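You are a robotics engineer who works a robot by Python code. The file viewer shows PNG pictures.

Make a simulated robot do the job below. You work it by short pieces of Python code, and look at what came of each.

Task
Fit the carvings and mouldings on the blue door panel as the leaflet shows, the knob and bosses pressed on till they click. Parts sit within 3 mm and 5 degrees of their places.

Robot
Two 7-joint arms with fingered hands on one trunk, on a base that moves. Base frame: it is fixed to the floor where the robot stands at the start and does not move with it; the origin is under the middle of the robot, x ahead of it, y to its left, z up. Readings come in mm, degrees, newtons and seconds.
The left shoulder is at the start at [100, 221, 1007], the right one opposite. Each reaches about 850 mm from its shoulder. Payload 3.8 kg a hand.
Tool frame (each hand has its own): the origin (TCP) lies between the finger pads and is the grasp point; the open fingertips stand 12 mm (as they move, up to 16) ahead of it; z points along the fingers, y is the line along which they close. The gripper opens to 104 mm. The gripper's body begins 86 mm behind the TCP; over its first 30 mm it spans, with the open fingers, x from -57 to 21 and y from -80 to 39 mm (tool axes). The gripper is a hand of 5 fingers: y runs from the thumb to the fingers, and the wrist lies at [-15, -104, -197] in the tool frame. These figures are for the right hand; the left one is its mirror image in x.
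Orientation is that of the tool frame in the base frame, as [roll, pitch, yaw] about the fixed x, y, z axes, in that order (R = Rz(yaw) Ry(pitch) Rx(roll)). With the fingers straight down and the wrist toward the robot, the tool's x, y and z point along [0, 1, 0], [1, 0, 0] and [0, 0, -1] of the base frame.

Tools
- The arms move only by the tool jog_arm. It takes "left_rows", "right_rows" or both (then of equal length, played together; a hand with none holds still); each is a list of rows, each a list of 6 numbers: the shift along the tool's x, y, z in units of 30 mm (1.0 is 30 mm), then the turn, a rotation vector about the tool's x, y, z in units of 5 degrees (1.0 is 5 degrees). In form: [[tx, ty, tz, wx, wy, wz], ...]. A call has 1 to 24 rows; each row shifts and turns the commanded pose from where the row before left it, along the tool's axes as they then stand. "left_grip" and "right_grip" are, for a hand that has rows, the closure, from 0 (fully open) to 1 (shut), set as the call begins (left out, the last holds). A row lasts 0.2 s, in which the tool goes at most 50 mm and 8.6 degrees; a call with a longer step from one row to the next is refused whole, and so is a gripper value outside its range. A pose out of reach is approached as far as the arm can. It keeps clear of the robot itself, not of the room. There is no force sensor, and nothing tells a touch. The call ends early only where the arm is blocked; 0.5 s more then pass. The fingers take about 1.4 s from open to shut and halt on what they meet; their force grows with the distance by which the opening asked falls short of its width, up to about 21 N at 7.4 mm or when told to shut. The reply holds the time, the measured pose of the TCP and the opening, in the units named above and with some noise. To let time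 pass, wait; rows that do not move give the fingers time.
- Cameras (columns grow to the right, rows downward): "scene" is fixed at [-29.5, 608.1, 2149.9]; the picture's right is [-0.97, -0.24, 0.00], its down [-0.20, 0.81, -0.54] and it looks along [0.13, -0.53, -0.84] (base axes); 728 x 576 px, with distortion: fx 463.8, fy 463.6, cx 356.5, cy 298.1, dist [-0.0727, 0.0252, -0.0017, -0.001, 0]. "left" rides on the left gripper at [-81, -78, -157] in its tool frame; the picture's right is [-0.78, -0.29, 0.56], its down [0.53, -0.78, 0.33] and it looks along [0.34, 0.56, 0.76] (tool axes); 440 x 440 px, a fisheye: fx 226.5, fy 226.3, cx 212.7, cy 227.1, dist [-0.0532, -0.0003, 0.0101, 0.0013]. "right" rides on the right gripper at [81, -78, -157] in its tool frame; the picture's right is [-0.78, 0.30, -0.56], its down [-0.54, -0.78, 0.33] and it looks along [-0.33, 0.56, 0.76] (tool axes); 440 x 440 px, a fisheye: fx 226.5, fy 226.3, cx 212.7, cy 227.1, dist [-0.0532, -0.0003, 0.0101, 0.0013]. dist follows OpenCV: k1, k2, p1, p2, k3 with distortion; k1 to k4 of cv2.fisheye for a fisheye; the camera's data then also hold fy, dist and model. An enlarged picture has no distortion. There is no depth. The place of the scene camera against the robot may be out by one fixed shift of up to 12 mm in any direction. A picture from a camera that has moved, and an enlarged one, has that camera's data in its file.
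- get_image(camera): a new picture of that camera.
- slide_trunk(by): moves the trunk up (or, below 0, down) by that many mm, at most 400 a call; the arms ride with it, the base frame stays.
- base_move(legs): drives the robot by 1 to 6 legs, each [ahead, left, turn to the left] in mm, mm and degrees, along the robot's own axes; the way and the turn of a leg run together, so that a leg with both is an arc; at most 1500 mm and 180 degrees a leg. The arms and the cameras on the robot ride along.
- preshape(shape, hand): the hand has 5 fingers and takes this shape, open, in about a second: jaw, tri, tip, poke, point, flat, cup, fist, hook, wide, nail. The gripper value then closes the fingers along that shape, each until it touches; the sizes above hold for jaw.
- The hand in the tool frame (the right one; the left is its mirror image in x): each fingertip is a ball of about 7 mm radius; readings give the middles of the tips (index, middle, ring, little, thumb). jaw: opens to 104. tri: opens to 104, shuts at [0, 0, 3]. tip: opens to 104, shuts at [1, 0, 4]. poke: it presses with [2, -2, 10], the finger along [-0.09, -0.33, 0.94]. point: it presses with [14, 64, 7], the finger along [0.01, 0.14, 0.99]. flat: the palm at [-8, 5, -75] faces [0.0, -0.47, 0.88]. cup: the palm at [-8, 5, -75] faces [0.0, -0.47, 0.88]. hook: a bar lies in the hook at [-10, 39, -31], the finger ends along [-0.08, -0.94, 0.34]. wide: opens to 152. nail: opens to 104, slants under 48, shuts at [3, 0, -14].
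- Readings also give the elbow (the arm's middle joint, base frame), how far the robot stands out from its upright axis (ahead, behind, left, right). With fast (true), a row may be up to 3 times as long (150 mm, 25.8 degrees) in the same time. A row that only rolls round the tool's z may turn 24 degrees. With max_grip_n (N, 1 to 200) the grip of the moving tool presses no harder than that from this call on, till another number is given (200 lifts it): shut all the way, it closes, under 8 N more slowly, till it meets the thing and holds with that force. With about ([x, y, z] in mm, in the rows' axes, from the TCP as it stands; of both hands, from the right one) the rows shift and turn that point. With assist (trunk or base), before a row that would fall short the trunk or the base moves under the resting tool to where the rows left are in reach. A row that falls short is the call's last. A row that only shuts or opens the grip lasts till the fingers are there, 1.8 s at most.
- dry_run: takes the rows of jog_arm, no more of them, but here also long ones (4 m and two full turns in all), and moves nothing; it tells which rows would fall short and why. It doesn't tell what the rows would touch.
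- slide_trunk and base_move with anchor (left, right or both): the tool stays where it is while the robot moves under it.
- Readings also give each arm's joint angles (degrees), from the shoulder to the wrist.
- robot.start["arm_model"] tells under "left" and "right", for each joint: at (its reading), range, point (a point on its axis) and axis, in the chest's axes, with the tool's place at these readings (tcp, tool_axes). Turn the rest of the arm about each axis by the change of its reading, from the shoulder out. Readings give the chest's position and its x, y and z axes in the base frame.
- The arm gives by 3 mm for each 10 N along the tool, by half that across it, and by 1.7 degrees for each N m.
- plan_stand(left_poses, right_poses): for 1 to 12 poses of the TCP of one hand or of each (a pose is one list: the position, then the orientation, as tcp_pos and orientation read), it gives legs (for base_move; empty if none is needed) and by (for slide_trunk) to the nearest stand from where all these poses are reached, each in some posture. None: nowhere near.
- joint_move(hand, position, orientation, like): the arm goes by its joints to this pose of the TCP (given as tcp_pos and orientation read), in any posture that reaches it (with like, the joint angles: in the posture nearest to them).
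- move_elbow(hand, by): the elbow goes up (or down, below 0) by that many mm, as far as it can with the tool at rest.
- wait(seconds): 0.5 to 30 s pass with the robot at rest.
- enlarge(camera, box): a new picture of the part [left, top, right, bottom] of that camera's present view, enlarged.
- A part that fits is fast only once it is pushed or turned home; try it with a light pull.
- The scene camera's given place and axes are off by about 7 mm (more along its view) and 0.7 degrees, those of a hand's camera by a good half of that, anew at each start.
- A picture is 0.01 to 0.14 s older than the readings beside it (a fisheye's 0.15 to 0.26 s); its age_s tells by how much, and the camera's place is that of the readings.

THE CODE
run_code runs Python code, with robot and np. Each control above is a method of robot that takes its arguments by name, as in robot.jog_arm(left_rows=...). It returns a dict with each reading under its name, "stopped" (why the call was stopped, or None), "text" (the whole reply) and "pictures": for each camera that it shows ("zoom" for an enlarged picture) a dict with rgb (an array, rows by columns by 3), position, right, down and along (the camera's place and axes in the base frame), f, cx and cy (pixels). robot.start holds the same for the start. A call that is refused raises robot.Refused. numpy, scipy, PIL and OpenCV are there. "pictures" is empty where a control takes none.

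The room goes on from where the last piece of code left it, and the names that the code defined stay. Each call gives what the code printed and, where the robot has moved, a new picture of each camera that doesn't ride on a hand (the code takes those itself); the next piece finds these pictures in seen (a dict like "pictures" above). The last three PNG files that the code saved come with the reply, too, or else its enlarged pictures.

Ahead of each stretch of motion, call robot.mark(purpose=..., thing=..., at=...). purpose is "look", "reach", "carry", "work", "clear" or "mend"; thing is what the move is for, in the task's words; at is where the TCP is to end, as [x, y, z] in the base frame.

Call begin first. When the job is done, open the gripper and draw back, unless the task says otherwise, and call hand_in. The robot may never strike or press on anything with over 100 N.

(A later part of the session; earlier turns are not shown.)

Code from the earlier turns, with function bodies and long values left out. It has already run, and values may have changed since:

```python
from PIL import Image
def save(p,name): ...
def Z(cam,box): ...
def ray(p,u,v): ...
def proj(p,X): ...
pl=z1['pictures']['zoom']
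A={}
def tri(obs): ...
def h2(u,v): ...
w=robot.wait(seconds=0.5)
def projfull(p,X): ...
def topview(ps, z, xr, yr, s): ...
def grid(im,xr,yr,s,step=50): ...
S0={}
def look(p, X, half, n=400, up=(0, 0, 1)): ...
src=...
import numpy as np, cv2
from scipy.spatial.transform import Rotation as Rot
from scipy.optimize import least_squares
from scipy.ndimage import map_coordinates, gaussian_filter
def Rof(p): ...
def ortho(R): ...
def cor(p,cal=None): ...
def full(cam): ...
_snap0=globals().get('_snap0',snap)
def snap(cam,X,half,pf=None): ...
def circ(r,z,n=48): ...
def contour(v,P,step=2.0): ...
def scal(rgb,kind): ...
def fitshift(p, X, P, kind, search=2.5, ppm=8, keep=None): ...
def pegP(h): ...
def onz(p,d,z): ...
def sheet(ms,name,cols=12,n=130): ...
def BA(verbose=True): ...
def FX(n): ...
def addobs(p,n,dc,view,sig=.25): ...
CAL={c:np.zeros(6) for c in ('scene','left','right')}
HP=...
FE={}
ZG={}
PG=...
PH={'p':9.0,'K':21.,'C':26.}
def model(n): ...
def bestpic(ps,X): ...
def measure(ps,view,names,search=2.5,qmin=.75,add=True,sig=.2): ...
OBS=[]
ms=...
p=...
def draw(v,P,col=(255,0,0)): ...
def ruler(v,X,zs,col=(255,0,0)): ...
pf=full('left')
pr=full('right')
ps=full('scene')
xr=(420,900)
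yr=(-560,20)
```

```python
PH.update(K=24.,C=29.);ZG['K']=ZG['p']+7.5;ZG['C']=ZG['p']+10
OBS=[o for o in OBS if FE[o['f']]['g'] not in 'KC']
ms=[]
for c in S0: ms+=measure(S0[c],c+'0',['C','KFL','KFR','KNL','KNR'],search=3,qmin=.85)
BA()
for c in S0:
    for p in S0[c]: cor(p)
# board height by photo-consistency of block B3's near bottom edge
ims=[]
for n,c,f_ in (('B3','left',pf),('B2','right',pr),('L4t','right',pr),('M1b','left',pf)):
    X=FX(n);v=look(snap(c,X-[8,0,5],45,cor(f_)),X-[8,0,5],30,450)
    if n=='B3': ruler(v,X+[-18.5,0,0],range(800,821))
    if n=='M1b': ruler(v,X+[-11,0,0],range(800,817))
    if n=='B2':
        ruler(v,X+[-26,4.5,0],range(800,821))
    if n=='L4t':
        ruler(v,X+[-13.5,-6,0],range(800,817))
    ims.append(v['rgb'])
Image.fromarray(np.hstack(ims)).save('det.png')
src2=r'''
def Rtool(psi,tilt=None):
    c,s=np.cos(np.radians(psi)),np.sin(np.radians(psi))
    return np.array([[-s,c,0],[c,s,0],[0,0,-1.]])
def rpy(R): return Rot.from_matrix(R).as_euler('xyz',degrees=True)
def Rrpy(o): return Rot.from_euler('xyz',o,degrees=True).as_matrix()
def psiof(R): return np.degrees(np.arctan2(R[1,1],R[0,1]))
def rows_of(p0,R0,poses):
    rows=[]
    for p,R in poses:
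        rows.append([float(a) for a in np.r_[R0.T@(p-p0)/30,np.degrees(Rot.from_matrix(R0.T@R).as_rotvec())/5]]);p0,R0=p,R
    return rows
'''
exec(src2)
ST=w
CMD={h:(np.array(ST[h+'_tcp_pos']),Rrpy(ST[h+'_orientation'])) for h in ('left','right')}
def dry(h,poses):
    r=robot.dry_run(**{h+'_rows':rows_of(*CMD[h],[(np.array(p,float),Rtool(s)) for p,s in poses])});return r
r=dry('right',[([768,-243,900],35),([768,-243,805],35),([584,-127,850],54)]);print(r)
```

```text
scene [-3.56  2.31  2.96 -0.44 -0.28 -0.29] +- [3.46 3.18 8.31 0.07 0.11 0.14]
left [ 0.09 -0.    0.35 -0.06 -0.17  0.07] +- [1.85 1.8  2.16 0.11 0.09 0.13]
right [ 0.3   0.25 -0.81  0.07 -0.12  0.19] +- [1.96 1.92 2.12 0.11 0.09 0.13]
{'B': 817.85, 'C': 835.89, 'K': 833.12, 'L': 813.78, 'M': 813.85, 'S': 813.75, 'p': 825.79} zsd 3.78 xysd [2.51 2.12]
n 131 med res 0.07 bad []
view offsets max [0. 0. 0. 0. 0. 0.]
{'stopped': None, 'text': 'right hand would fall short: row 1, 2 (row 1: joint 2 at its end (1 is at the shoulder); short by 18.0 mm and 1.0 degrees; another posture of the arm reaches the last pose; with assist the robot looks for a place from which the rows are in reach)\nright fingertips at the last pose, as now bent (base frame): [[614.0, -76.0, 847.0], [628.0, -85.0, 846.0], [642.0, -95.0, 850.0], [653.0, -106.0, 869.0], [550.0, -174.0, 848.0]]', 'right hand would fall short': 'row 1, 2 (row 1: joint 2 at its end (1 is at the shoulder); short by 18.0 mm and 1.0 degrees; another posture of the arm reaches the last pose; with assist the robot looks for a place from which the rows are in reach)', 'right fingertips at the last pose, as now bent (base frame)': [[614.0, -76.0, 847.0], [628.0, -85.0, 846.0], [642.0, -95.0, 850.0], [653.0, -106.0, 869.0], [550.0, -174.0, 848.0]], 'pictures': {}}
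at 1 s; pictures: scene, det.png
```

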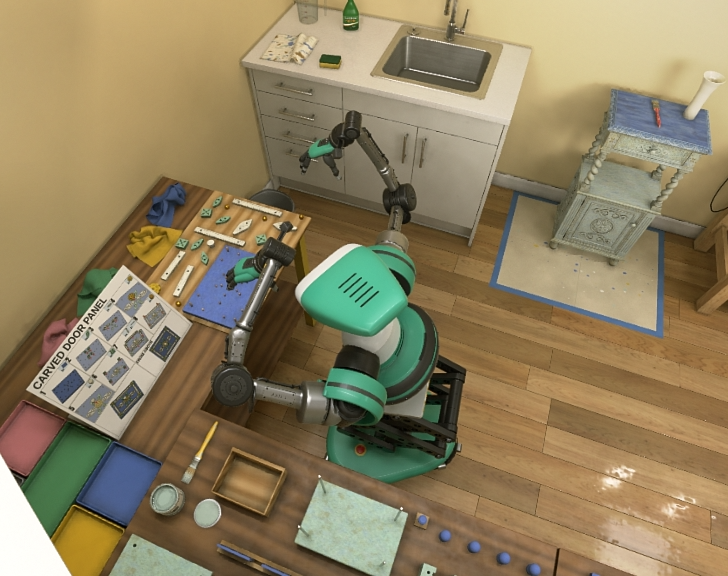

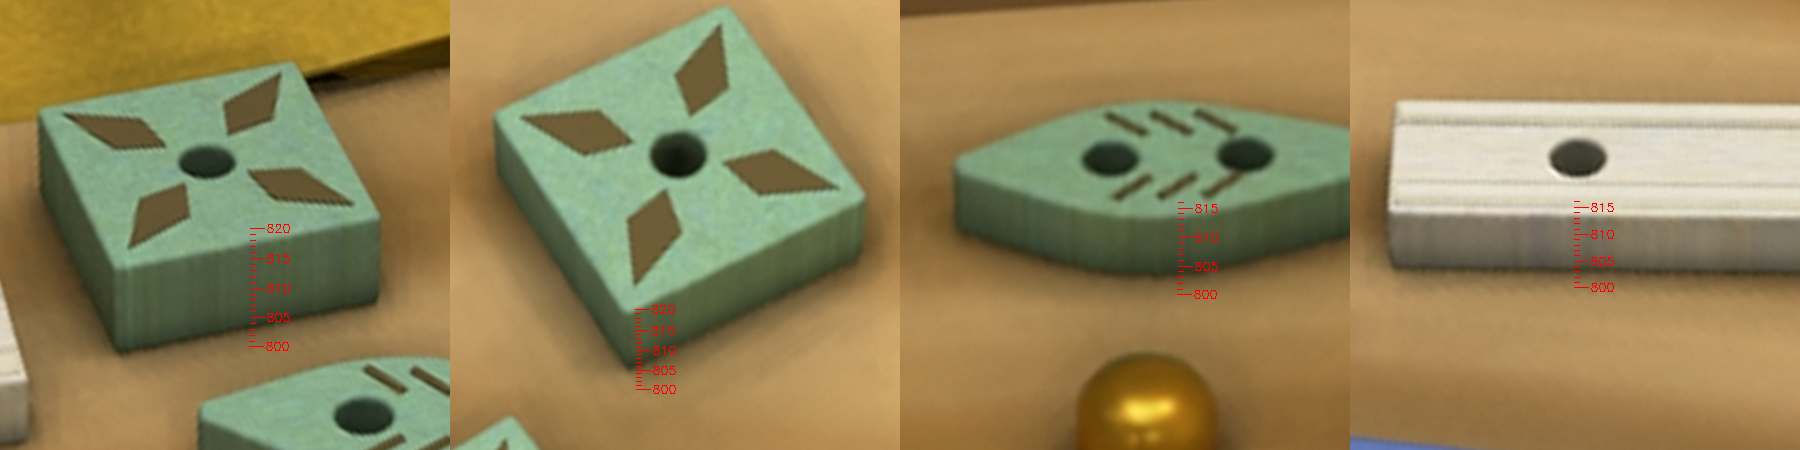

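```python
src3=r'''
AM=robot.start['arm_model']
def fk(h,q,cp,cR,pts=False):
    m=AM[h];R=np.eye(3);t=np.zeros(3);P=[];Ax=[]
    for i in range(7):
        a=np.array(m['axis'][i]);a/=np.linalg.norm(a);pt=np.array(m['point'][i])
        P.append(R@pt+t);Ax.append(R@a)
        Ri=cv2.Rodrigues(a*np.radians(q[i]-m['at'][i]))[0]
        t=R@(pt-Ri@pt)+t;R=R@Ri
    p=cp+cR@(R@np.array(m['tcp'])+t);Rt=cR@R@ortho(np.array(m['tool_axes']).T)
    if pts:return p,Rt,cp+np.array(P)@cR.T,np.array(Ax)@cR.T
    return p,Rt
def ik(h,p,R,q0,cp,cR,margin=0,it=120):
    rg=np.array(AM[h]['range']);lo=rg[:,0]+margin;hi=rg[:,1]-margin;q=np.clip(np.array(q0,float),lo,hi)
    for k in range(it):
        pp,RR,P,Ax=fk(h,q,cp,cR,True)
        e=np.r_[p-pp,200*cv2.Rodrigues(R@RR.T)[0].ravel()]
        if np.linalg.norm(e)<.3:break
        J=np.vstack([np.cross(Ax,pp-P).T,200*Ax.T]);free=np.ones(7,bool)
        for _ in range(3):
            Jf=J*free;dq=np.degrees(Jf.T@np.linalg.solve(Jf@Jf.T+100*np.eye(6),e))
            b=((q<=lo)&(dq<0))|((q>=hi)&(dq>0))
            if not b.any():break
            free&=~b
        dq*=min(1,12/np.abs(dq).max());q=np.clip(q+dq,lo,hi)
    return q,np.linalg.norm(e),P
def chest(s): return np.array(s['chest position']),ortho(np.array(s['chest axes']).T)
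'''
exec(src3)
cp,cR=chest(ST)
print(fk('right',ST['right_joint angles'],cp,cR,True)[2])
seeds={'right':[[21,86,59,104,93,-115,12],[60,50,40,60,0,-60,0],[70,30,0,40,-30,-60,0],[90,60,80,60,-90,-60,0],[60,60,60,60,90,-60,0]],}
seeds['left']=[[131.5,16.9,-63.1,105.8,82.4,-115.2,84.0],[60,50,-40,60,0,-60,0],[90,60,-80,60,90,-60,0]]
def reach(h,p,psi,cp,cR,margin=4):
    best=None
    for s in seeds[h]:
        q,e,P=ik(h,np.array(p,float),Rtool(psi),s,cp,cR,margin,60)
        if e<1:return q,P
    return None
for dx in (0,100):
  for nm,p in (('C',[620,-153,830]),('KFL',[718,-37,840]),('KNL',[548,-19,840]),('KNR',[521,-268,840]),('L4',[838,-516,815]),('R',[878,-72,815]),('SB',[537,-458,815])):
    print(dx,nm.ljust(4),*[h[0]+':'+''.join('#' if reach(h,p,s,cp+[dx,0,0],cR) else '.' for s in range(-180,181,20)) for h in ('right','left')])
for p,s in (([620,-153,830],0),([620,-153,830],60),([620,-153,830],-60),([768,-243,815],35)): print(reach('right',p,s,cp,cR))
```

```text
[[ 100.02 -151.6  1006.72]
 [ 100.02 -220.6  1006.71]
 [ 100.36 -308.   1000.74]
 [ 114.81 -513.7  1012.97]
 [ 165.57 -523.15 1109.03]
 [ 266.24 -481.63 1303.67]
 [ 299.3  -481.55 1259.71]]
0 C    r:.....############.. l:....#######........
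<string>:25: RuntimeWarning: divide by zero encountered in scalar divide
0 KFL  r:......########..... l:......######.......
0 KNL  r:.....############.. l:################..#
0 KNR  r:#..################ l:....#####..........
0 L4   r:................... l:...................
0 R    r:................... l:...................
0 SB   r:################### l:...................
100 C    r:.....############.. l:..##########.......
100 KFL  r:....#############.. l:...###########.....
100 KNL  r:........#########.. l:###############...#
100 KNR  r:#...##.....######## l:...######..........
100 L4   r:......####......... l:...................
100 R    r:.......#####....... l:...................
100 SB   r:################### l:...................
(array([-29.84, 143.  ,  42.24, 106.51,  78.98, -46.01,  72.35]), array([[ 100.02, -151.6 , 1006.72],
       [ 100.01, -220.6 , 1006.72],
       [ 152.27, -273.33, 1053.21],
       [ 297.68, -380.49, 1153.45],
       [ 383.41, -321.  , 1121.73],
       [ 515.55, -168.1 , 1027.35],
       [ 548.58, -168.09,  983.37]]))
(array([-40.18, 135.89,  49.4 ,  89.64, 136.  , -42.01, -38.56]), array([[ 100.02, -151.6 , 1006.72],
       [ 100.01, -220.6 , 1006.72],
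       [ 153.74, -281.58, 1039.4 ],
       [ 302.46, -407.75, 1107.51],
       [ 403.75, -371.6 , 1089.41],
       [ 580.79, -251.02, 1027.25],
       [ 597.28, -222.29,  983.34]]))
(array([ 109.88,   29.94,  -88.51,   90.41,   57.84, -109.62,  113.93]), array([[ 100.02, -151.6 , 1006.72],
       [ 100.02, -220.6 , 1006.72],
       [ 175.92, -264.31, 1008.63],
       [ 367.75, -340.76, 1014.13],
       [ 445.09, -264.01, 1018.83],
       [ 554.86,  -70.05, 1027.32],
       [ 571.34,  -98.69,  983.34]]))
(array([ 85.88,  11.54,  -3.96,  43.2 ,  32.19, -81.79, -38.44]), array([[ 100.02, -151.6 , 1006.72],
       [ 100.02, -220.6 , 1006.71],
       [ 179.29, -238.1 ,  973.79],
       [ 375.95, -277.01,  923.94],
       [ 483.39, -293.02,  933.64],
       [ 690.94, -315.24, 1012.24],
       [ 718.03, -296.17,  968.33]]))
at 1 s; pictures: none, as the robot has not moved
```

```python
for k,c in (('s1','scene'),('l1','left'),('l2','left'),('r1','right')): A[k]['cam']=c;cor(A[k])
pl['cam']='scene';cor(pl)
print('leaflet top right',tri([(pl,412,31),(A['r1'],*h2(492,160))]),'bottom right',tri([(pl,621,204),(A['r1'],*h2(401,458))]))
print('bottom left',onz(pl,ray(pl,393,553),790))
def unproj(p,u,v):
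    K=np.array([[p['f'],0,p['cx']],[0,p['fy'],p['cy']],[0,0,1]]);pt=np.array([[[u,v]]],float)
    q=(cv2.fisheye.undistortPoints(pt,K,np.array(p['dist'])) if p['model']=='fisheye' else cv2.undistortPoints(pt,K,np.array(p['dist'])))[0,0]
    d=Rof(p)@np.r_[q,1];return d/np.linalg.norm(d)
for nm,uv,z in (('base front',(326,452),150),('base left',(385,482),150),('leg foot',(310,325),0),('table inner corner',(199,408),790),('side table edge',(450,510),790),('bin',(270,205),280)):
    print(nm,onz(ps,unproj(ps,*uv),z))
for nm,uv,z in (('base front',(404,345),150),('base front2',(330,340),150),('leg foot',(394,242),0),('green foot',(266,318),0),('green foot2',(200,337),0)):
    print(nm,onz(pf,unproj(pf,*uv),z))
print('green foot',onz(A['r1'],ray(A['r1'],*h2(265,700)),0))
KEY=[([768,-243,810],35),([584,-127,830],54),([777,-432,810],-45),([655,-179,830],54),([823,-295,810],-22),([580,-171,830],114),([838,-516,810],-10),([660,-135,830],-66),
([687,-421,810],-26),([537,-458,810],-89),([627,-88,830],-6),([878,-72,815],10),([878,-283,815],0),([854,-449,815],10),([548,-19,830],-6),([718,-37,830],-6),([521,-268,830],-6),([530,-351,815],40),
([865,-184,810],-6),([633,-28,830],84),([672,-524,810],84),([756,-351,810],84),([485,-520,815],0),([535,-144,830],-6),([772,-45,815],20)]
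rg=np.array(AM['right']['range'])
def bestq(p,s,cp_):
    for mg in (25,18,12,6,1):
        for sd in ([60,40,10,60,30,-60,0],[90,30,-60,80,60,-90,60],[30,50,40,80,60,-50,-40]):
            q,e,P=ik('right',np.array(p,float),Rtool(s),sd,cp_,cR,mg,50)
            if e<1 and q[1]<85 and P[3,2]>890:return mg
    return 0
import warnings;warnings.simplefilter('ignore')
for d in ((130,0),(160,0),(190,0),(160,-60),(190,-60),(160,-120),(190,-120),(220,-60)):
    print(d,*['%2d'%bestq(p,s,cp+[*d,0]) for p,s in KEY])
```

```text
leaflet top right (array([ 846.74,   -0.35, 1058.93]), [0.2, 0.2]) bottom right (array([698.52,  14.58, 799.66]), [1.3, 1.3])
bottom left [748.42 432.36 790.  ]
base front [226.77 160.23 150.  ]
base left [-42.99 217.55 150.  ]
leg foot [ 516.58 -489.89    0.  ]
table inner corner [556.9  276.84 790.  ]
side table edge [-226.1   371.91  790.  ]
bin [  888.19 -1011.36   280.  ]
base front [  23.03 -284.4   150.  ]
base front2 [244.85  28.12 150.  ]
leg foot [ 494.29 -513.52    0.  ]
green foot [513.38 331.79   0.  ]
green foot2 [566.02 813.63   0.  ]
green foot [514.13 320.35   0.  ]
(130, 0) 25  6 25 25 25 25 25 18  0  0 12 25 25 25  6 25  0  0 25 25 18 25  0  0 25
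(160, 0) 25  1 25 18 25 25 25 18  0  0  6 25 25 25  1 25  0  0 25 25 18 25  0  0 25
(190, 0) 25  0 25 12 25 18 25 18  0  0  1 25 25 25  0 25  0  0 25 18 18 25  0  0 25
(160, -60) 25  6 25 18 25 25 25 18 18  0 12 25 25 25 12 25  0  0 25 25 25 25  0  0 25
(190, -60) 25  0 25 12 25 18 25 18  0  0  6 25 25 25  6 25  0  0 25 25 25 25  0  0 25
(160, -120) 25  6 25 18 25 25 25 18 12  1 18 25 25 25 25 25  0  0 25 25 25 25  0  1 25
(190, -120) 25  1 25 12 25 18 25 18  6  0 18 25 25 25 18 25  0  0 25 25 25 25  0  0 25
(220, -60) 25  0 25  6 25 12 25 18  0  0  1 25 25 25  6 25  0  0 25 18 18 25  0  0 25
at 1 s; pictures: none, as the robot has not moved
```

```python
def dseq(h,poses,d=(0,0,0),start=None):
    r=robot.dry_run(**{h+'_rows':rows_of(*CMD[h],[(np.array(p,float)-d,Rtool(s)) for p,s in poses])})
    return r['text'].split('\n')[0][:230]
for d in ((130,-60,0),(130,-120,0),(160,-120,0),(130,-180,0)):
    print(d)
    for i,(p,s) in enumerate(KEY):
        t=dseq('right',[(np.array(p)+[0,0,60],s),(p,s)],np.array(d))
        if 'short' in t and 'would fall' in t: print('  ',p,s,t[28:170])
print(t)
```

```text
is at the shoulder); short by 160.0 mm and 2.0 degrees; the last pose is in reach with the trunk moved
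   [772, -45, 815] 20  row 1, 2 (row 1: joint 2 at its end (1 is at the shoulder); short by 56.0 mm and 2.0 degrees; another posture of the arm reaches the last pos
(130, -120, 0)
   [660, -135, 830] -66  row 1, 2 (row 1: the arm would meet the other arm; short by 165.0 mm and 21.0 degrees; another posture of the arm reaches the last pose; with
   [537, -458, 810] -89  row 1, 2 (row 1: joint 1, 6 at its end (1 is at the shoulder); short by 102.0 mm and 33.0 degrees; another posture of the arm reaches the las
   [627, -88, 830] -6  row 1, 2 (row 1: the arm would meet the other arm; short by 119.0 mm and 1.0 degrees; another posture of the arm reaches the last pose; with 
   [878, -72, 815] 10  row 1, 2 (row 1: joint 2 at its end (1 is at the shoulder); short by 166.0 mm and 2.0 degrees; another posture of the arm reaches the last po
   [878, -283, 815] 0  row 1, 2 (row 1: joint 2 at its end (1 is at the shoulder); short by 13.0 mm and 0.0 degrees; another posture of the arm reaches the last pos
   [548, -19, 830] -6  row 1, 2 (row 1: joint 2 at its end (1 is at the shoulder); short by 132.0 mm and 1.0 degrees; another posture of the arm reaches the last po
   [718, -37, 830] -6  row 1, 2 (row 1: the arm would meet the other arm; short by 191.0 mm and 1.0 degrees; another posture of the arm reaches the last pose; with 
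   [521, -268, 830] -6  row 1, 2 (row 1: joint 4 at its end (1 is at the shoulder); short by 146.0 mm and 3.0 degrees; the last pose is in reach with the trunk moved
   [530, -351, 815] 40  row 2 (row 2: joint 4 at its end (1 is at the shoulder); short by 21.0 mm and 0.0 degrees; the last pose is in reach with the trunk moved by 
   [865, -184, 810] -6  row 1, 2 (row 1: joint 2 at its end (1 is at the shoulder); short by 79.0 mm and 0.0 degrees; another posture of the arm reaches the last pos
   [633, -28, 830] 84  row 1, 2 (row 1: the arm would meet the other arm; short by 99.0 mm and 14.0 degrees; another posture of the arm reaches the last pose; with 
   [485, -520, 815] 0  row 2 (row 2: joint 4 at its end (1 is at the shoulder); short by 10.0 mm and 0.0 degrees; the last pose is in reach with the trunk moved by 
   [535, -144, 830] -6  row 1, 2 (row 1: joint 4 at its end (1 is at the shoulder); short by 173.0 mm and 2.0 degrees; another posture of the arm reaches the last po
   [772, -45, 815] 20  row 1, 2 (row 1: the arm would meet the other arm; short by 139.0 mm and 4.0 degrees; another posture of the arm reaches the last pose; with 
(160, -120, 0)
   [660, -135, 830] -66  row 1, 2 (row 1: the arm would meet the other arm; short by 159.0 mm and 20.0 degrees; another posture of the arm reaches the last pose; with
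   [537, -458, 810] -89  row 1, 2 (row 1: joint 1, 6 at its end (1 is at the shoulder); short by 97.0 mm and 32.0 degrees; another posture of the arm reaches the last
   [627, -88, 830] -6  row 1, 2 (row 1: the arm would meet the other arm; short by 112.0 mm and 1.0 degrees; another posture of the arm reaches the last pose; with 
   [878, -72, 815] 10  row 1, 2 (row 1: joint 2 at its end (1 is at the shoulder); short by 145.0 mm and 2.0 degrees; another posture of the arm reaches the last po
   [548, -19, 830] -6  row 1, 2 (row 1: joint 2 at its end (1 is at the shoulder); short by 134.0 mm and 1.0 degrees; another posture of the arm reaches the last po
   [718, -37, 830] -6  row 1, 2 (row 1: the arm would meet the other arm; short by 191.0 mm and 1.0 degrees; another posture of the arm reaches the last pose; with 
   [521, -268, 830] -6  row 1, 2 (row 1: joint 4 at its end (1 is at the shoulder); short by 170.0 mm and 2.0 degrees; the last pose is in reach with the trunk moved
   [530, -351, 815] 40  row 1, 2 (row 1: joint 4 at its end (1 is at the shoulder); short by 54.0 mm and 7.0 degrees; the last pose is in reach with the trunk moved 
   [865, -184, 810] -6  row 1, 2 (row 1: joint 2 at its end (1 is at the shoulder); short by 57.0 mm and 0.0 degrees; another posture of the arm reaches the last pos
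   [633, -28, 830] 84  row 1, 2 (row 1: the arm would meet the other arm; short by 86.0 mm and 11.0 degrees; another posture of the arm reaches the last pose; with 
   [485, -520, 815] 0  row 1, 2 (row 1: joint 4 at its end (1 is at the shoulder); short by 19.0 mm and 0.0 degrees; the last pose is in reach with the trunk moved 
   [535, -144, 830] -6  row 1, 2 (row 1: joint 4 at its end (1 is at the shoulder); short by 230.0 mm and 2.0 degrees; another posture of the arm reaches the last po
   [772, -45, 815] 20  row 1, 2 (row 1: the arm would meet the other arm; short by 144.0 mm and 4.0 degrees; another posture of the arm reaches the last pose; with 
(130, -180, 0)
   [584, -127, 830] 54  row 1, 2 (row 1: the arm would meet the other arm; short by 55.0 mm and 5.0 degrees; another posture of the arm reaches the last pose; with a
   [655, -179, 830] 54  row 1 (row 1: the arm would meet the other arm; short by 5.0 mm and 0.0 degrees; another posture of the arm reaches the last pose; with assis
   [823, -295, 810] -22  row 1, 2 (row 1: joint 2 at its end (1 is at the shoulder); short by 31.0 mm and 1.0 degrees; another posture of the arm reaches the last pos
   [580, -171, 830] 114  row 1, 2 (row 1: the arm would meet the other arm; short by 18.0 mm and 4.0 degrees; another posture of the arm reaches the last pose; with a
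   [660, -135, 830] -66  row 1, 2 (row 1: the arm would meet the other arm; short by 217.0 mm and 25.0 degrees; another posture of the arm reaches the last pose; with
   [537, -458, 810] -89  row 1, 2 (row 1: joint 6 at its end (1 is at the shoulder); short by 144.0 mm and 42.0 degrees; another posture of the arm reaches the last p
   [627, -88, 830] -6  row 1, 2 (row 1: the arm would meet the other arm; short by 181.0 mm and 1.0 degrees; another posture of the arm reaches the last pose; with 
   [878, -72, 815] 10  row 1, 2 (row 1: joint 2 at its end (1 is at the shoulder); short by 218.0 mm and 3.0 degrees; another posture of the arm reaches the last po
   [878, -283, 815] 0  row 1, 2 (row 1: joint 2 at its end (1 is at the shoulder); short by 54.0 mm and 0.0 degrees; another posture of the arm reaches the last pos
   [548, -19, 830] -6  row 1, 2 (row 1: joint 2 at its end (1 is at the shoulder); short by 194.0 mm and 2.0 degrees; another posture of the arm reaches the last po
   [718, -37, 830] -6  row 1, 2 (row 1: the arm would meet the other arm; short by 255.0 mm and 2.0 degrees; another posture of the arm reaches the last pose; with 
   [521, -268, 830] -6  row 1, 2 (row 1: joint 4 at its end (1 is at the shoulder); short by 181.0 mm and 3.0 degrees; the last pose is in reach with the trunk moved
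   [530, -351, 815] 40  row 1, 2 (row 1: joint 4 at its end (1 is at the shoulder); short by 48.0 mm and 5.0 degrees; the last pose is in reach with the trunk moved 
   [865, -184, 810] -6  row 1, 2 (row 1: joint 2 at its end (1 is at the shoulder); short by 129.0 mm and 1.0 degrees; another posture of the arm reaches the last po
   [633, -28, 830] 84  row 1, 2 (row 1: the arm would meet the other arm; short by 161.0 mm and 20.0 degrees; another posture of the arm reaches the last pose; with
   [485, -520, 815] 0  row 1, 2 (row 1: joint 4 at its end (1 is at the shoulder); short by 55.0 mm and 0.0 degrees; the last pose is in reach with the trunk moved 
   [535, -144, 830] -6  row 1, 2 (row 1: joint 2 at its end (1 is at the shoulder); short by 67.0 mm and 1.0 degrees; another posture of the arm reaches the last pos
   [772, -45, 815] 20  row 1, 2 (row 1: the arm would meet the other arm; short by 218.0 mm and 6.0 degrees; another posture of the arm reaches the last pose; with 
right hand would fall short: row 1, 2 (row 1: the arm would meet the other arm; short by 218.0 mm and 6.0 degrees; another posture of the arm reaches the last pose; with assist the robot looks for a place from which the rows are i
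at 1 s; pictures: scene
```

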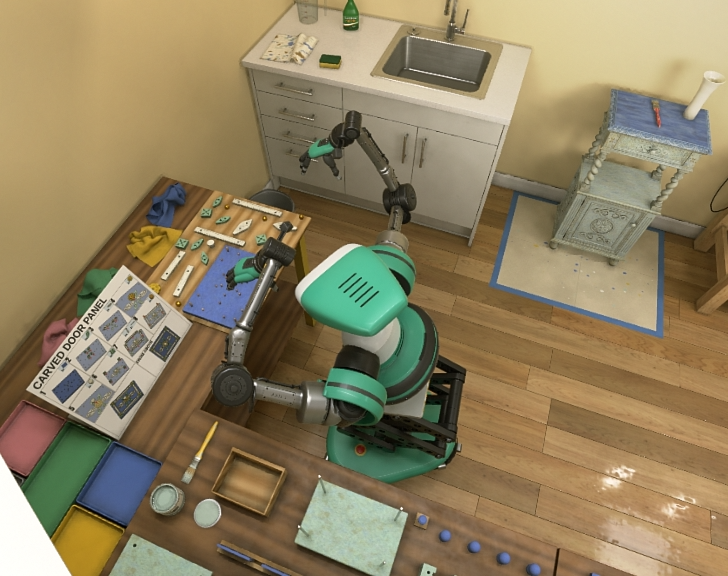

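```python
def pose(p,s): return [float(a) for a in list(p)+list(rpy(Rtool(s)))]
K12=[([584,-127,830],54),([580,-171,830],114),([838,-516,810],-10),([660,-135,830],-66),([687,-421,810],-26),([537,-458,810],-89),([878,-72,815],10),([878,-283,815],0),([535,-144,830],-6),([633,-28,830],84),([672,-524,810],84),([865,-184,860],-6)]
print(robot.plan_stand(right_poses=[pose(*k) for k in K12])['text'])
print(robot.dry_run(right_rows=rows_of(*CMD['right'],[(np.array([838,-516,810.]),Rtool(-10))]))['text'])
rs=np.random.RandomState(0)
def allq(h,p,s,cp_,cR_,n=14,mg=1):
    rg=np.array(AM[h]['range']);out=[]
    for k in range(n):
        sd=np.array([60,40,10,70,30,-60,0])*([1]*7 if h=='right' else [1,1,-1,1,-1,1,-1])+rs.randn(7)*[30,25,50,20,50,15,50]
        q,e,P=ik(h,np.array(p,float),Rtool(s),sd,cp_,cR_,mg,50)
        if e<1: out.append((np.minimum(q-rg[:,0],rg[:,1]-q).min(),q,P[3]))
    return sorted(out,key=lambda a:-a[0])
np.set_printoptions(precision=0)
for p,s in K12+[([521,-268,830],84),([548,-19,830],-6),([530,-351,815],40),([485,-520,815],20)]:
    o=allq('right',p,s,cp+[125,-30,0],cR)
    print(p,s,*( ['%.0f'%o[0][0],o[0][1],o[0][2]] if o else ['none']))
np.set_printoptions(precision=2)
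```

```text
legs: [[225.0, -150.0, 0.0]]
by: 100.0
right hand would fall short: row 1 (row 1: joint 2 at its end (1 is at the shoulder); short by 98.0 mm and 2.0 degrees; no clear posture reaches the last pose from here; it does with the base 200.0 mm ahead and 0.0 to the left; with assist the robot looks for a place from which the rows are in reach)
right fingertips at the last pose, as now bent (base frame): [[897.0, -520.0, 807.0], [895.0, -536.0, 806.0], [892.0, -553.0, 810.0], [888.0, -568.0, 829.0], [781.0, -505.0, 808.0]]
[584, -127, 830] 54 13 [-26. 122.  46. 131.  97. -37.  13.] [ 362. -487. 1115.]
[580, -171, 830] 114 21 [ 76.  51. -47. 108. 109. -94. -60.] [ 404. -465.  917.]
[838, -516, 810] -10 48 [ 83.  51. -41.  58.  57. -67.   7.] [ 413. -466.  941.]
[660, -135, 830] -66 1 [ 119.   27.  -98.  104.   74. -114.  138.] [ 495. -356. 1052.]
[687, -421, 810] -26 30 [ 98.  82. -79. 114.  57. -72.  63.] [ 292. -536. 1000.]
[537, -458, 810] -89 7 [  45.  -16.   27.  131.  -64. -108.   21.] [ 377. -183.  765.]
[878, -72, 815] 10 38 [101.  15. -74.  58.  56. -66.  34.] [ 513. -297.  975.]
[878, -283, 815] 0 53 [103.  40. -79.  67.  66. -62.  30.] [ 467. -416.  988.]
[535, -144, 830] -6 none
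[633, -28, 830] 84 40 [102.  39. -79. 104. 100. -63. -22.] [ 468. -413.  985.]
[672, -524, 810] 84 17 [103.  66. -80.  49. 122. -98. -98.] [ 371. -505.  997.]
[865, -184, 860] -6 35 [ 98.  27. -63.  71.  48. -80.  43.] [ 494. -362.  969.]
[521, -268, 830] 84 16 [ 32. 100. -14. 128. 129. -61. -58.] [ 242. -539. 1058.]
[548, -19, 830] -6 6 [ 104.   24.  -83.  130.   54. -109.  104.] [ 503. -344.  988.]
[530, -351, 815] 40 9 [-19.  60.  50. 135.  90. -76. -18.] [ 163. -516.  897.]
[485, -520, 815] 20 22 [-15.  44.  65. 121.  84. -93. -28.] [ 130. -472.  838.]
at 1 s; pictures: scene
```

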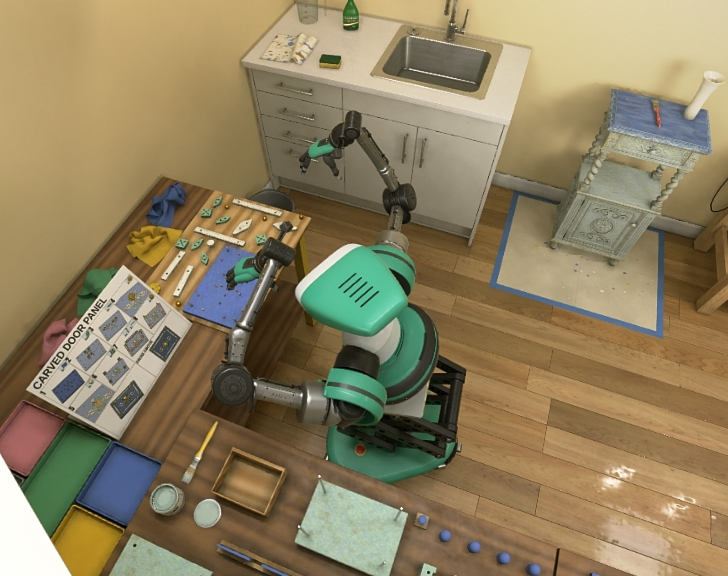

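```python
src4=r'''
def _rot(a,t): return Rot.from_rotvec(np.atleast_1d(t)[:,None]*a).as_matrix()
def _ang(a,u,v):
    u=u-(u@a)[...,None]*a;v=v-(v@a)[...,None]*a
    return np.arctan2(np.cross(u,v)@a,(u*v).sum(-1))
def _dec(R,a,b,c):
    out=[];Rc=R@c;A_=a@c-(a@b)*(b@c);B_=a@np.cross(b,c);C_=Rc@a-(a@b)*(b@c)
    ph=np.arctan2(B_,A_);dl=np.arccos(np.clip(C_/np.hypot(A_,B_),-1,1))
    for s in (1,-1):
        t2=ph+s*dl;R2=_rot(b,t2);t1=_ang(a,R2@c,Rc);R3=np.swapaxes(_rot(a,t1)@R2,1,2)@R
        out.append(np.stack([t1,t2,_ang(c,np.broadcast_to(b,Rc.shape),R3@b)],1))
    return out
def ikall(h,p,R,cp,cR,n=72):
    m=AM[h];ax=np.array(m['axis']);ax/=np.linalg.norm(ax,axis=1)[:,None];P=np.array(m['point']);at=np.array(m['at']);rg=np.array(m['range'])
    T0=ortho(np.array(m['tool_axes']).T);Rt=cR.T@R@T0.T;W=cR.T@(p-cp)+Rt@(P[5]-np.array(m['tcp']));S=P[1]
    q4=np.linspace(2,144,143);Wq=P[3]+_rot(ax[3],np.radians(q4-at[3]))@(P[5]-P[3]);dd=np.linalg.norm(Wq-S,axis=1);k=dd.argmax();D=np.linalg.norm(W-S)
    if D>dd.max() or D<dd.min():return np.zeros((0,7)),np.zeros(0),np.zeros((0,3))
    t4=np.radians(np.interp(D,dd[k:][::-1],q4[k:][::-1])-at[3]);R4=_rot(ax[3],t4)[0];w=P[3]+R4@(P[5]-P[3])-S;u=(W-S)/D;w/=np.linalg.norm(w)
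    c=np.cross(w,u);R0=_rot(c/np.linalg.norm(c),np.arccos(np.clip(w@u,-1,1)))[0]
    Rs=_rot(u,np.arange(n)*2*np.pi/n)@R0;Rw=np.swapaxes(Rs@R4,1,2)@Rt;E=cp+(S+Rs@(P[3]-S))@cR.T
    Q=[np.c_[a,np.full(n,t4),b] for a in _dec(Rs,*ax[:3]) for b in _dec(Rw,*ax[4:])]
    Q=np.degrees(np.vstack(Q))+at;mid=rg.mean(1);Q=(Q-mid+180)%360-180+mid
    return Q,np.minimum(Q-rg[:,0],rg[:,1]-Q).min(1),np.vstack([E]*4)
def bestm(h,p,s,cp,cR,q2max=80):
    Q,M,E=ikall(h,np.array(p,float),Rtool(s),cp,cR)
    sg=1 if h=='right' else -1
    ok=(M>0)&(E[:,2]>900)&(Q[:,1]<q2max)&(Q[:,1]>-5)&(Q[:,5]<0) if len(M) else np.zeros(0,bool)
    if not ok.any():return -1,None,None
    i=np.where(ok)[0][M[ok].argmax()];return M[i],Q[i],E[i]
'''
exec(src4)
KK=[([768,-243,810],35),([584,-127,830],54),([777,-432,810],-45),([655,-179,830],54),([823,-295,810],-22),([580,-171,860],114),([838,-516,860],-10),([660,-135,860],-66),
([687,-421,810],-26),([537,-458,850],-89),([627,-88,860],-6),([878,-72,860],10),([878,-283,860],0),([854,-449,860],10),([548,-19,830],84),([718,-37,830],-6),([521,-268,830],84),([530,-351,815],40),
([865,-184,860],-6),([633,-28,860],84),([672,-524,860],84),([756,-351,810],84),([485,-520,815],40),([535,-144,860],-6),([772,-45,815],20)]
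print(bestm('right',[838,-516,810],-10,cp+[125,-30,0],cR))
for dz,pitch in ((0,18.5),(100,5),(160,0),(220,0)):
    cR_=Rot.from_euler('y',pitch,degrees=True).as_matrix();res_=[]
    for sx in range(180,321,20):
        for dy in range(-200,41,40):
            cp_=np.array([sx,dy,1007+dz])-cR_@[39.6,0,0]
            m=np.array([bestm('right',p,s,cp_,cR_)[0] for p,s in KK]);res_.append((np.sum(np.minimum(m,15)-10*(m<0)),sx,dy,m))
    res_.sort(key=lambda a:-a[0])
    for r_ in res_[:3]:print(dz,r_[1],r_[2],*['%2d'%a for a in r_[3]])
```

```text
(np.float64(56.02871484125501), array([104.44,  57.94, -82.87,  58.03,  79.03, -55.65,  11.99]), array([ 404.71, -482.54,  997.68]))
0 180 -40 58 22 40 39 47 33 33 21 39  4 29 20 42 24 31 41 24 15 42 51 12 27 33  5 44
0 200 -80 57 20 38 34 45 36 54 21 31  3 29 21 52 49 31 36 17  8 41 51 22 34 25  6 40
0 220 -120 51 18 34 30 43 38 53 21 25  4 31 19 50 56 31 31 11  1 39 46 27 38 15  8 36
100 180 -40 65 24 47 41 53 41 33 22 42 12 29 20 42 24 33 42 26 18 42 52 19 19 34  5 43
100 200 -80 60 21 44 36 51 43 54 23 34 10 29 21 52 49 33 36 19 11 41 51 29 39 27  6 39
100 220 -120 54 20 39 32 46 39 61 23 28  9 31 19 52 62 33 30 13  4 39 46 34 43 18  8 34
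160 200 -40 65 24 50 40 56 45 40 24 42 18 27 26 49 35 33 42 25 20 45 50 26 27 34  5 44
160 220 -80 58 22 46 35 52 40 58 22 35 16 28 25 55 54 33 37 19 13 44 48 34 43 29  6 40
160 240 -120 53 20 43 32 48 37 65 20 29 11 30 22 54 67 33 31 14  6 41 47 38 49 20  8 35
220 220 -80 65 28 51 41 55 45 51 22 41 21 33 19 51 47 39 35 26 20 41 50 36 37 34 12 37
220 240 -80 60 24 49 37 56 40 59 20 37 18 30 27 56 56 35 36 22 17 45 48 37 47 32  9 39
220 220 -40 67 26 54 41 59 45 42 23 44 23 29 28 51 38 35 42 28 24 46 50 29 27 35  8 43
at 1 s; pictures: none, as the robot has not moved
```

```python
robot.mark(purpose='reach',thing='first leaf carving',at=[768,-243,860])
ST=robot.slide_trunk(by=190,anchor='both');print(ST['text'])
```

```text
t: 4.0
left_tcp_pos: [429.9, -28.5, 1076.7]
left_orientation: [-180.0, -0.2, 90.2]
left_opening: 103.7
left_shape: jaw
left_fingertips: [[-5.9, 58.4, 3.2], [11.5, 59.5, 4.2], [27.8, 60.1, -0.7], [43.0, 58.0, -18.7], [0.0, -58.7, 2.5]]
left_joint angles: [101.6, 24.4, -87.4, 115.8, 61.8, -92.8, 90.1]
left_elbow: [306.9, 314.2, 1255.8]
right_tcp_pos: [369.7, -466.5, 1103.9]
right_orientation: [-179.9, 0.0, 90.0]
right_opening: 103.4
right_shape: jaw
right_fingertips: [[6.4, 57.4, 3.2], [-10.8, 59.0, 3.8], [-27.8, 58.6, -0.7], [-43.0, 57.1, -18.5], [0.3, -59.0, 2.9]]
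right_joint angles: [-0.7, 54.3, 45.8, 120.2, 66.6, -101.2, 2.8]
right_elbow: [39.4, -471.6, 1065.0]
trunk travel left (down, up): [-294.0, 162.0]
robot x, y, heading: [1.1, 3.4, 0.1]
stands out: [506.0, 316.0, 365.0, 534.0]
chest position: [-10.0, -0.5, 1222.5]
chest axes: [[0.9975, 0.0, -0.0708], [0.0, 1.0, 0.0001], [0.0708, -0.0001, 0.9975]]
at 4 s; pictures: scene
```

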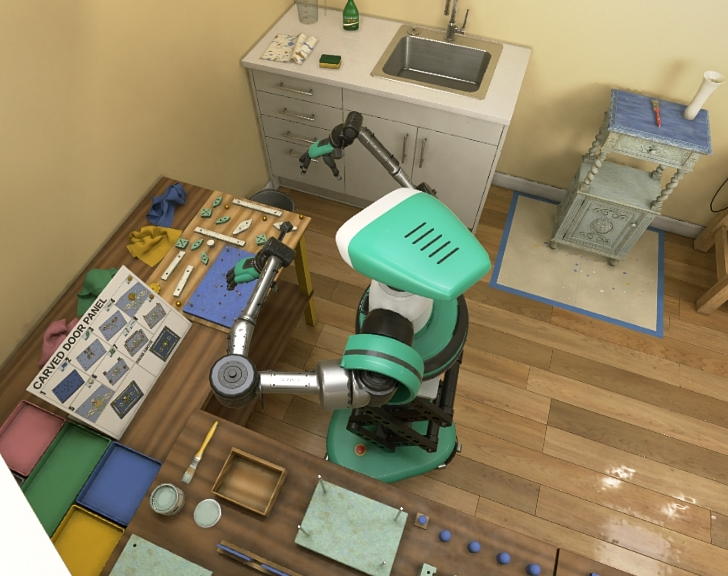

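```python
src5=r'''
from scipy.spatial.transform import Slerp
def meas(h,s=None):
    s=s or ST;return np.array(s[h+'_tcp_pos']),Rrpy(s[h+'_orientation'])
def path(p0,R0,way,vmax=46,wmax=8,acc=16,blend=25,n=None,vend=None):
    # way: list of (pos, R or psi); turns follow the same parameter as the shifts
    W=[(np.array(p0,float),R0)]+[(np.array(p,float),Rtool(r) if np.isscalar(r) else r) for p,r in way]
    Rz=lambda a:Rot.from_euler('z',a,degrees=True).as_matrix()
    ps=[psiof(R0)]
    for (p,r),(pp,R) in zip(way,W[1:]):
        a=r if np.isscalar(r) else psiof(R)
        ps.append(a)
    V=np.array([np.r_[p,a,np.degrees(Rot.from_matrix(Rtool(a).T@R).as_rotvec())] for (p,R),a in zip(W,ps)])
    k=vmax/wmax;sc=np.array([1,1,1,k,k,k,k]);L=lambda d:np.maximum(np.linalg.norm(d[...,:3],axis=-1),k*np.linalg.norm(d[...,3:],axis=-1))
    pts=[V[0]]
    for i in range(1,len(V)-1):
        a,b=V[i-1]-V[i],V[i+1]-V[i];la,lb=L(a),L(b)
        A_=V[i]+a*min(blend/max(la,1e-6),.5);B_=V[i]+b*min(2*blend/max(lb,1e-6),.5) if la<lb else V[i]+b*min(blend/max(lb,1e-6),.5)
        if la>=lb:A_=V[i]+a*min(2*blend/max(la,1e-6),.5)
        pts+=[(1-t)**2*A_+2*t*(1-t)*V[i]+t*t*B_ for t in np.linspace(0,1,9)]
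    pts=np.array(pts+[V[-1]]);s=np.r_[0,np.cumsum(L(np.diff(pts,axis=0))+1e-9)];T=s[-1]
    N=1
    while True:
        i=np.arange(N);v=np.minimum(np.minimum((i+.7)*acc,(N-i-.3)*acc),vmax)
        if vend:v=np.minimum(v,vend*(1+(N-1-i)**1.5))
        if v.sum()>=T and (n is None or N>=n):break
        N+=1
    q=np.cumsum(v)/v.sum()*T
    Vq=np.stack([np.interp(q,s,pts[:,j]) for j in range(7)],1)
    return [(v[:3],Rtool(v[3])@Rot.from_rotvec(np.radians(v[4:])).as_matrix()) for v in Vq]
def plan(h,way,start=None,**k):
    p0,R0=start or meas(h);return rows_of(p0,R0,path(p0,R0,way,**k))
def show(h='right'):
    p,R=meas(h);print('t',ST['t'],h,p,'rpy',ST[h+'_orientation'],'psi %.1f'%psiof(R),'open',ST[h+'_opening'],'q',np.round(ST[h+'_joint angles']).astype(int),'elb',np.round(ST[h+'_elbow']).astype(int),'STOP '+str(ST['stopped']) if ST['stopped'] else '')
    print('   tips',ST[h+'_fingertips'])
def check(**rows):
    t=robot.dry_run(**rows)['text'];ok='would fall short' not in t
    if not ok:print(t.split('fingertips')[0])
    return ok
def go(way,grip=None,force=None,h='right',quiet=False,**k):
    global ST
    rows=plan(h,way,**k)
    for i in range(0,len(rows),24):
        a={h+'_rows':rows[i:i+24]}
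        if not check(**a): raise RuntimeError('would fall short')
        if grip is not None:a[h+'_grip']=float(grip)
        if force is not None:a['max_grip_n']=force
        ST=robot.jog_arm(**a)
        if ST['stopped']:show(h);raise RuntimeError(ST['text'])
    if not quiet:show(h)
'''
exec(src5)
cp,cR=chest(ST)
DB=np.array([195,-65,0.])
for P_,s in (([560,225,880],-30),([570,235,880],-15),([580,230,880],0)):
    print(bestm('left',P_,s,cp+DB,cR))
lr=plan('left',[(np.array([575,232,880])-DB,-15)]);rr=plan('right',[(np.array([768,-243,930])-DB,35)])
print(len(lr),len(rr))
N=max(len(lr),len(rr));lr=plan('left',[(np.array([575,232,880])-DB,-15)],n=N);rr=plan('right',[(np.array([768,-243,930])-DB,35)],n=N)
print(robot.dry_run(left_rows=lr,right_rows=rr)['text'])
```

```text
(np.float64(14.525342040779549), array([ -2.81,  -2.21,  27.41, 129.47,  31.99, -98.55, -45.55]), array([215.73, 157.92, 926.53]))
(np.float64(12.642047400699994), array([ -3.93,  -4.31,  25.81, 131.36,  23.02, -92.59, -34.01]), array([210.34, 146.48, 926.87]))
(np.float64(10.787165886251245), array([ -6.15,  -4.36,  19.48, 133.21,  11.32, -86.99, -17.15]), array([200.27, 143.25, 927.65]))
11 12
every row is in reach
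left fingertips at the last pose, as now bent (base frame): [[435.0, 276.0, 878.0], [440.0, 292.0, 877.0], [446.0, 308.0, 881.0], [447.0, 324.0, 900.0], [323.0, 313.0, 879.0]]
right fingertips at the last pose, as now bent (base frame): [[618.0, -140.0, 930.0], [628.0, -153.0, 929.0], [638.0, -167.0, 933.0], [645.0, -181.0, 952.0], [526.0, -212.0, 931.0]]
at 4 s; pictures: scene
```

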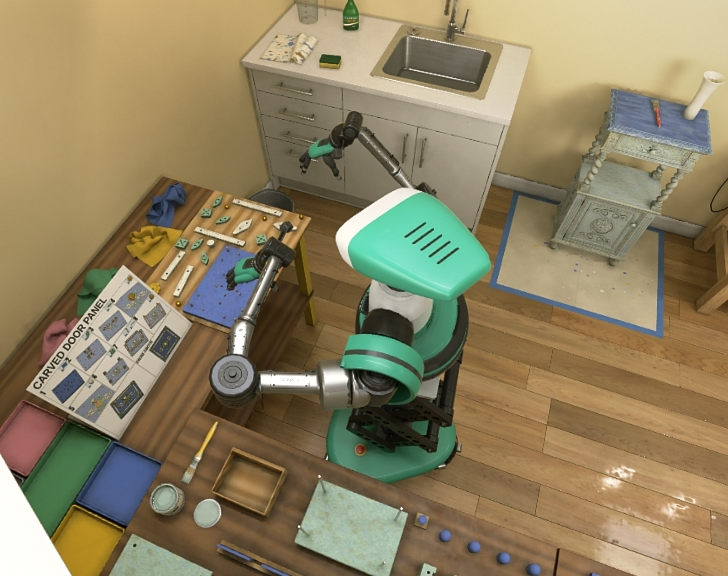

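```python
robot.mark(purpose='reach',thing='first leaf carving',at=[768,-243,930])
ST=robot.preshape(shape='tri',hand='right');show()
lr=plan('left',[(np.array([575,232,895])-DB,-15)],n=12);rr=plan('right',[(np.array([768,-243,930])-DB,35)],n=12)
if check(left_rows=lr,right_rows=rr):
    ST=robot.jog_arm(left_rows=lr,right_rows=rr,right_grip=0.6);show('left');show()
    print(ST['chest position'],ST['robot x, y, heading'])
    pr=full('right');pf=full('left')
    Image.fromarray(np.hstack([pf['rgb'],pr['rgb']])).resize((1320,660),Image.BICUBIC).save('lr.png')
```

```text
t 4.9 right [ 369.9 -467.7 1106.2] rpy [-180.0, 0.0, 90.0] psi -0.0 open 102.2 q [  -1   54   46  120   67 -101    3] elb [  39 -472 1065] 
   tips [[8.8, 58.1, 3.3], [-9.7, 59.7, 3.7], [-24.1, -6.9, -50.3], [-37.1, -8.5, -55.8], [-0.3, -59.8, 1.9]]
t 7.8 left [382.7 299.8 896.1] rpy [-180.0, 0.3, 75.2] psi -14.8 open 103.7 q [  81   95 -103  132   49  -38   40] elb [  31  515 1211] 
   tips [[-5.9, 58.4, 3.2], [11.5, 59.5, 4.2], [27.8, 60.1, -0.7], [43.0, 58.0, -18.7], [0.0, -58.7, 2.5]]
t 7.8 right [ 572.5 -177.4  928.4] rpy [-179.9, 0.1, 125.1] psi 35.1 open 41.3 q [ 42  34 -29  92  52 -73  -9] elb [ 203 -370 1035] 
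   tips [[8.4, 27.1, 4.2], [-8.9, 28.5, 3.9], [-24.6, -7.2, -54.7], [-35.8, -7.0, -62.2], [0.2, -28.8, 2.7]]
[-9.9, -0.4, 1222.3] [1.1, 3.4, 0.1]
at 8 s; pictures: scene, lr.png
```

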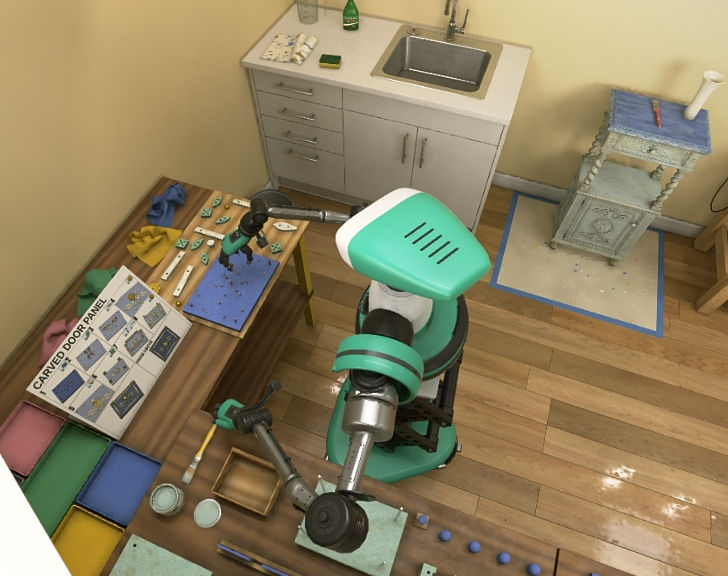

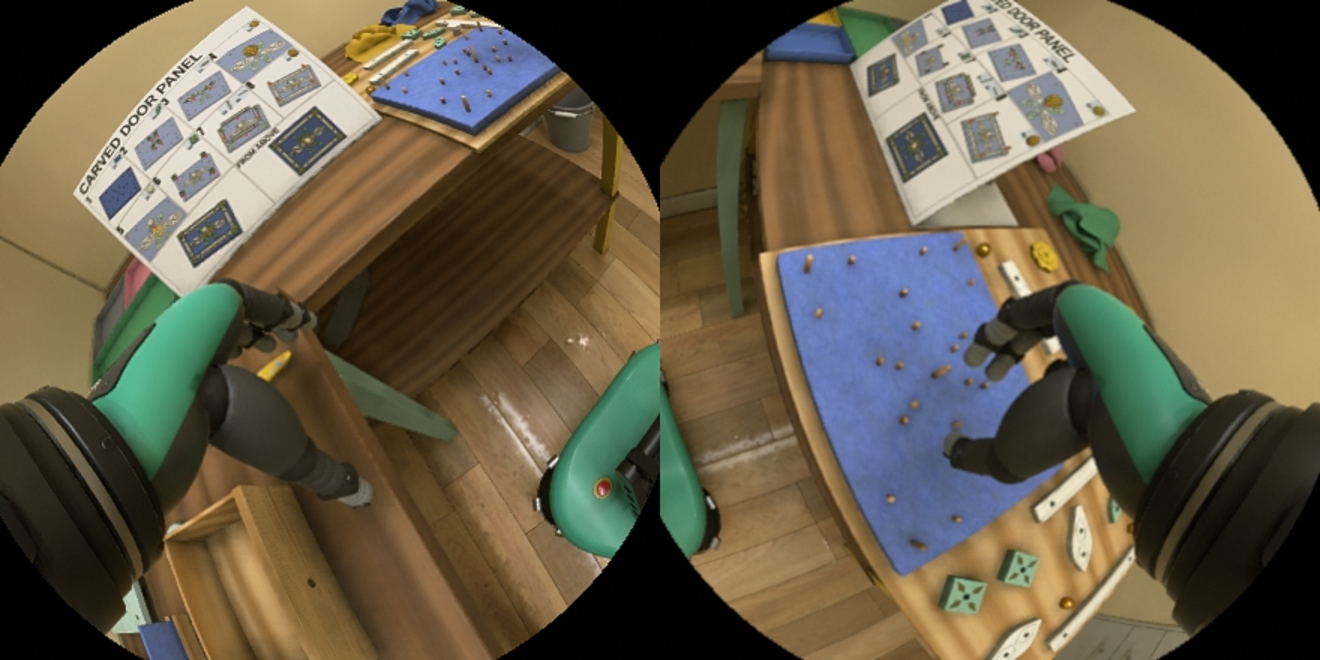

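```python
src6=r'''
def inview(pf,X,mx=57):
    d=X-pf['position'];a=np.degrees(np.arccos(d@pf['along']/np.linalg.norm(d)));u=projfull(pf,X)[0];h,w=pf['rgb'].shape[:2]
    return a<mx and 8<u[0]<w-8 and 8<u[1]<h-8
def survey(cam,names,view=None,search=2.5,add=True,qmin=.85):
    pf=full(cam);pics=[];out=[];view=view or '%s%.1f'%(cam[0],ST['t'])
    for n in names:
        X=FX(n)
        if not inview(pf,X):continue
        P=X+model(n)*1.3;p=None
        for q in pics:
            uv=proj(q,P)
            if uv.min()>30 and uv[:,0].max()<q['rgb'].shape[1]-30 and uv[:,1].max()<q['rgb'].shape[0]-30:p=q;break
        if p is None:
            try:p=snap(cam,X,max(25,np.linalg.norm(X-pf['position'])*(.15 if cam!='scene' else .09)),pf)
            except robot.Refused:continue
            pics.append(p)
        m=fitshift(p,X,model(n),FE[n]['kind'],search)
        if m and m['q']>qmin and m['g']>4 and abs(m['dr'])<.3:
            m['p']=p;out.append((n,m))
            if add:addobs(p,n,m['dc'],view,.15)
    return out
'''
exec(src6)
LIVE=[n for n in FE if n!='R']
for c in ('right','left','scene'):
    ms=survey(c,LIVE,search=4);print(c,len(ms))
BA()
pf=full('left');pr=full('right')
for nm,uv,zs in (('base front',(537/1.5,500/1.5),(50,200)),('shelf l',(420/1.5,395/1.5),(150,300)),('shelf r',(604/1.5,200/1.5),(150,300)),('leg',(450/1.5,437/1.5),(0,))):
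    print(nm,*[onz(pf,unproj(pf,*uv),z) for z in zs])
print('base',*[onz(pr,unproj(pr,(718-660)/1.5,520/1.5),z) for z in (50,200)])
```

```text
right 31
left 12
scene 41
scene [ 1.47 -0.02  2.62 -0.48 -0.34 -0.3 ] +- [1.65 1.44 1.99 0.04 0.06 0.04]
left [ 2.24  1.22 -2.37  0.01 -0.24  0.03] +- [1.15 0.78 1.53 0.04 0.05 0.05]
right [ 0.34  2.82 -2.49 -0.09 -0.03  0.29] +- [1.16 0.84 1.52 0.05 0.05 0.05]
{'B': 818.78, 'C': 836.8, 'K': 834.16, 'L': 814.72, 'M': 814.73, 'S': 814.65, 'p': 826.71} zsd 1.94 xysd [0.68 0.67]
n 215 med res 0.08 bad []
view offsets max [0.04 0.03 0.05 0.16 0.02 0.09]
base front [154.45 272.29  50.  ] [173.64 267.4  200.  ]
shelf l [619.94 320.64 150.  ] [563.82 307.16 300.  ]
shelf r [ 552.96 -594.83  150.  ] [ 507.98 -456.01  300.  ]
leg [499.31 350.58   0.  ]
base [ 178.79 -232.98   50.  ] [ 219.35 -222.26  200.  ]
at 8 s; pictures: 240_zoom.png, 241_zoom.png, 242_zoom.png
```

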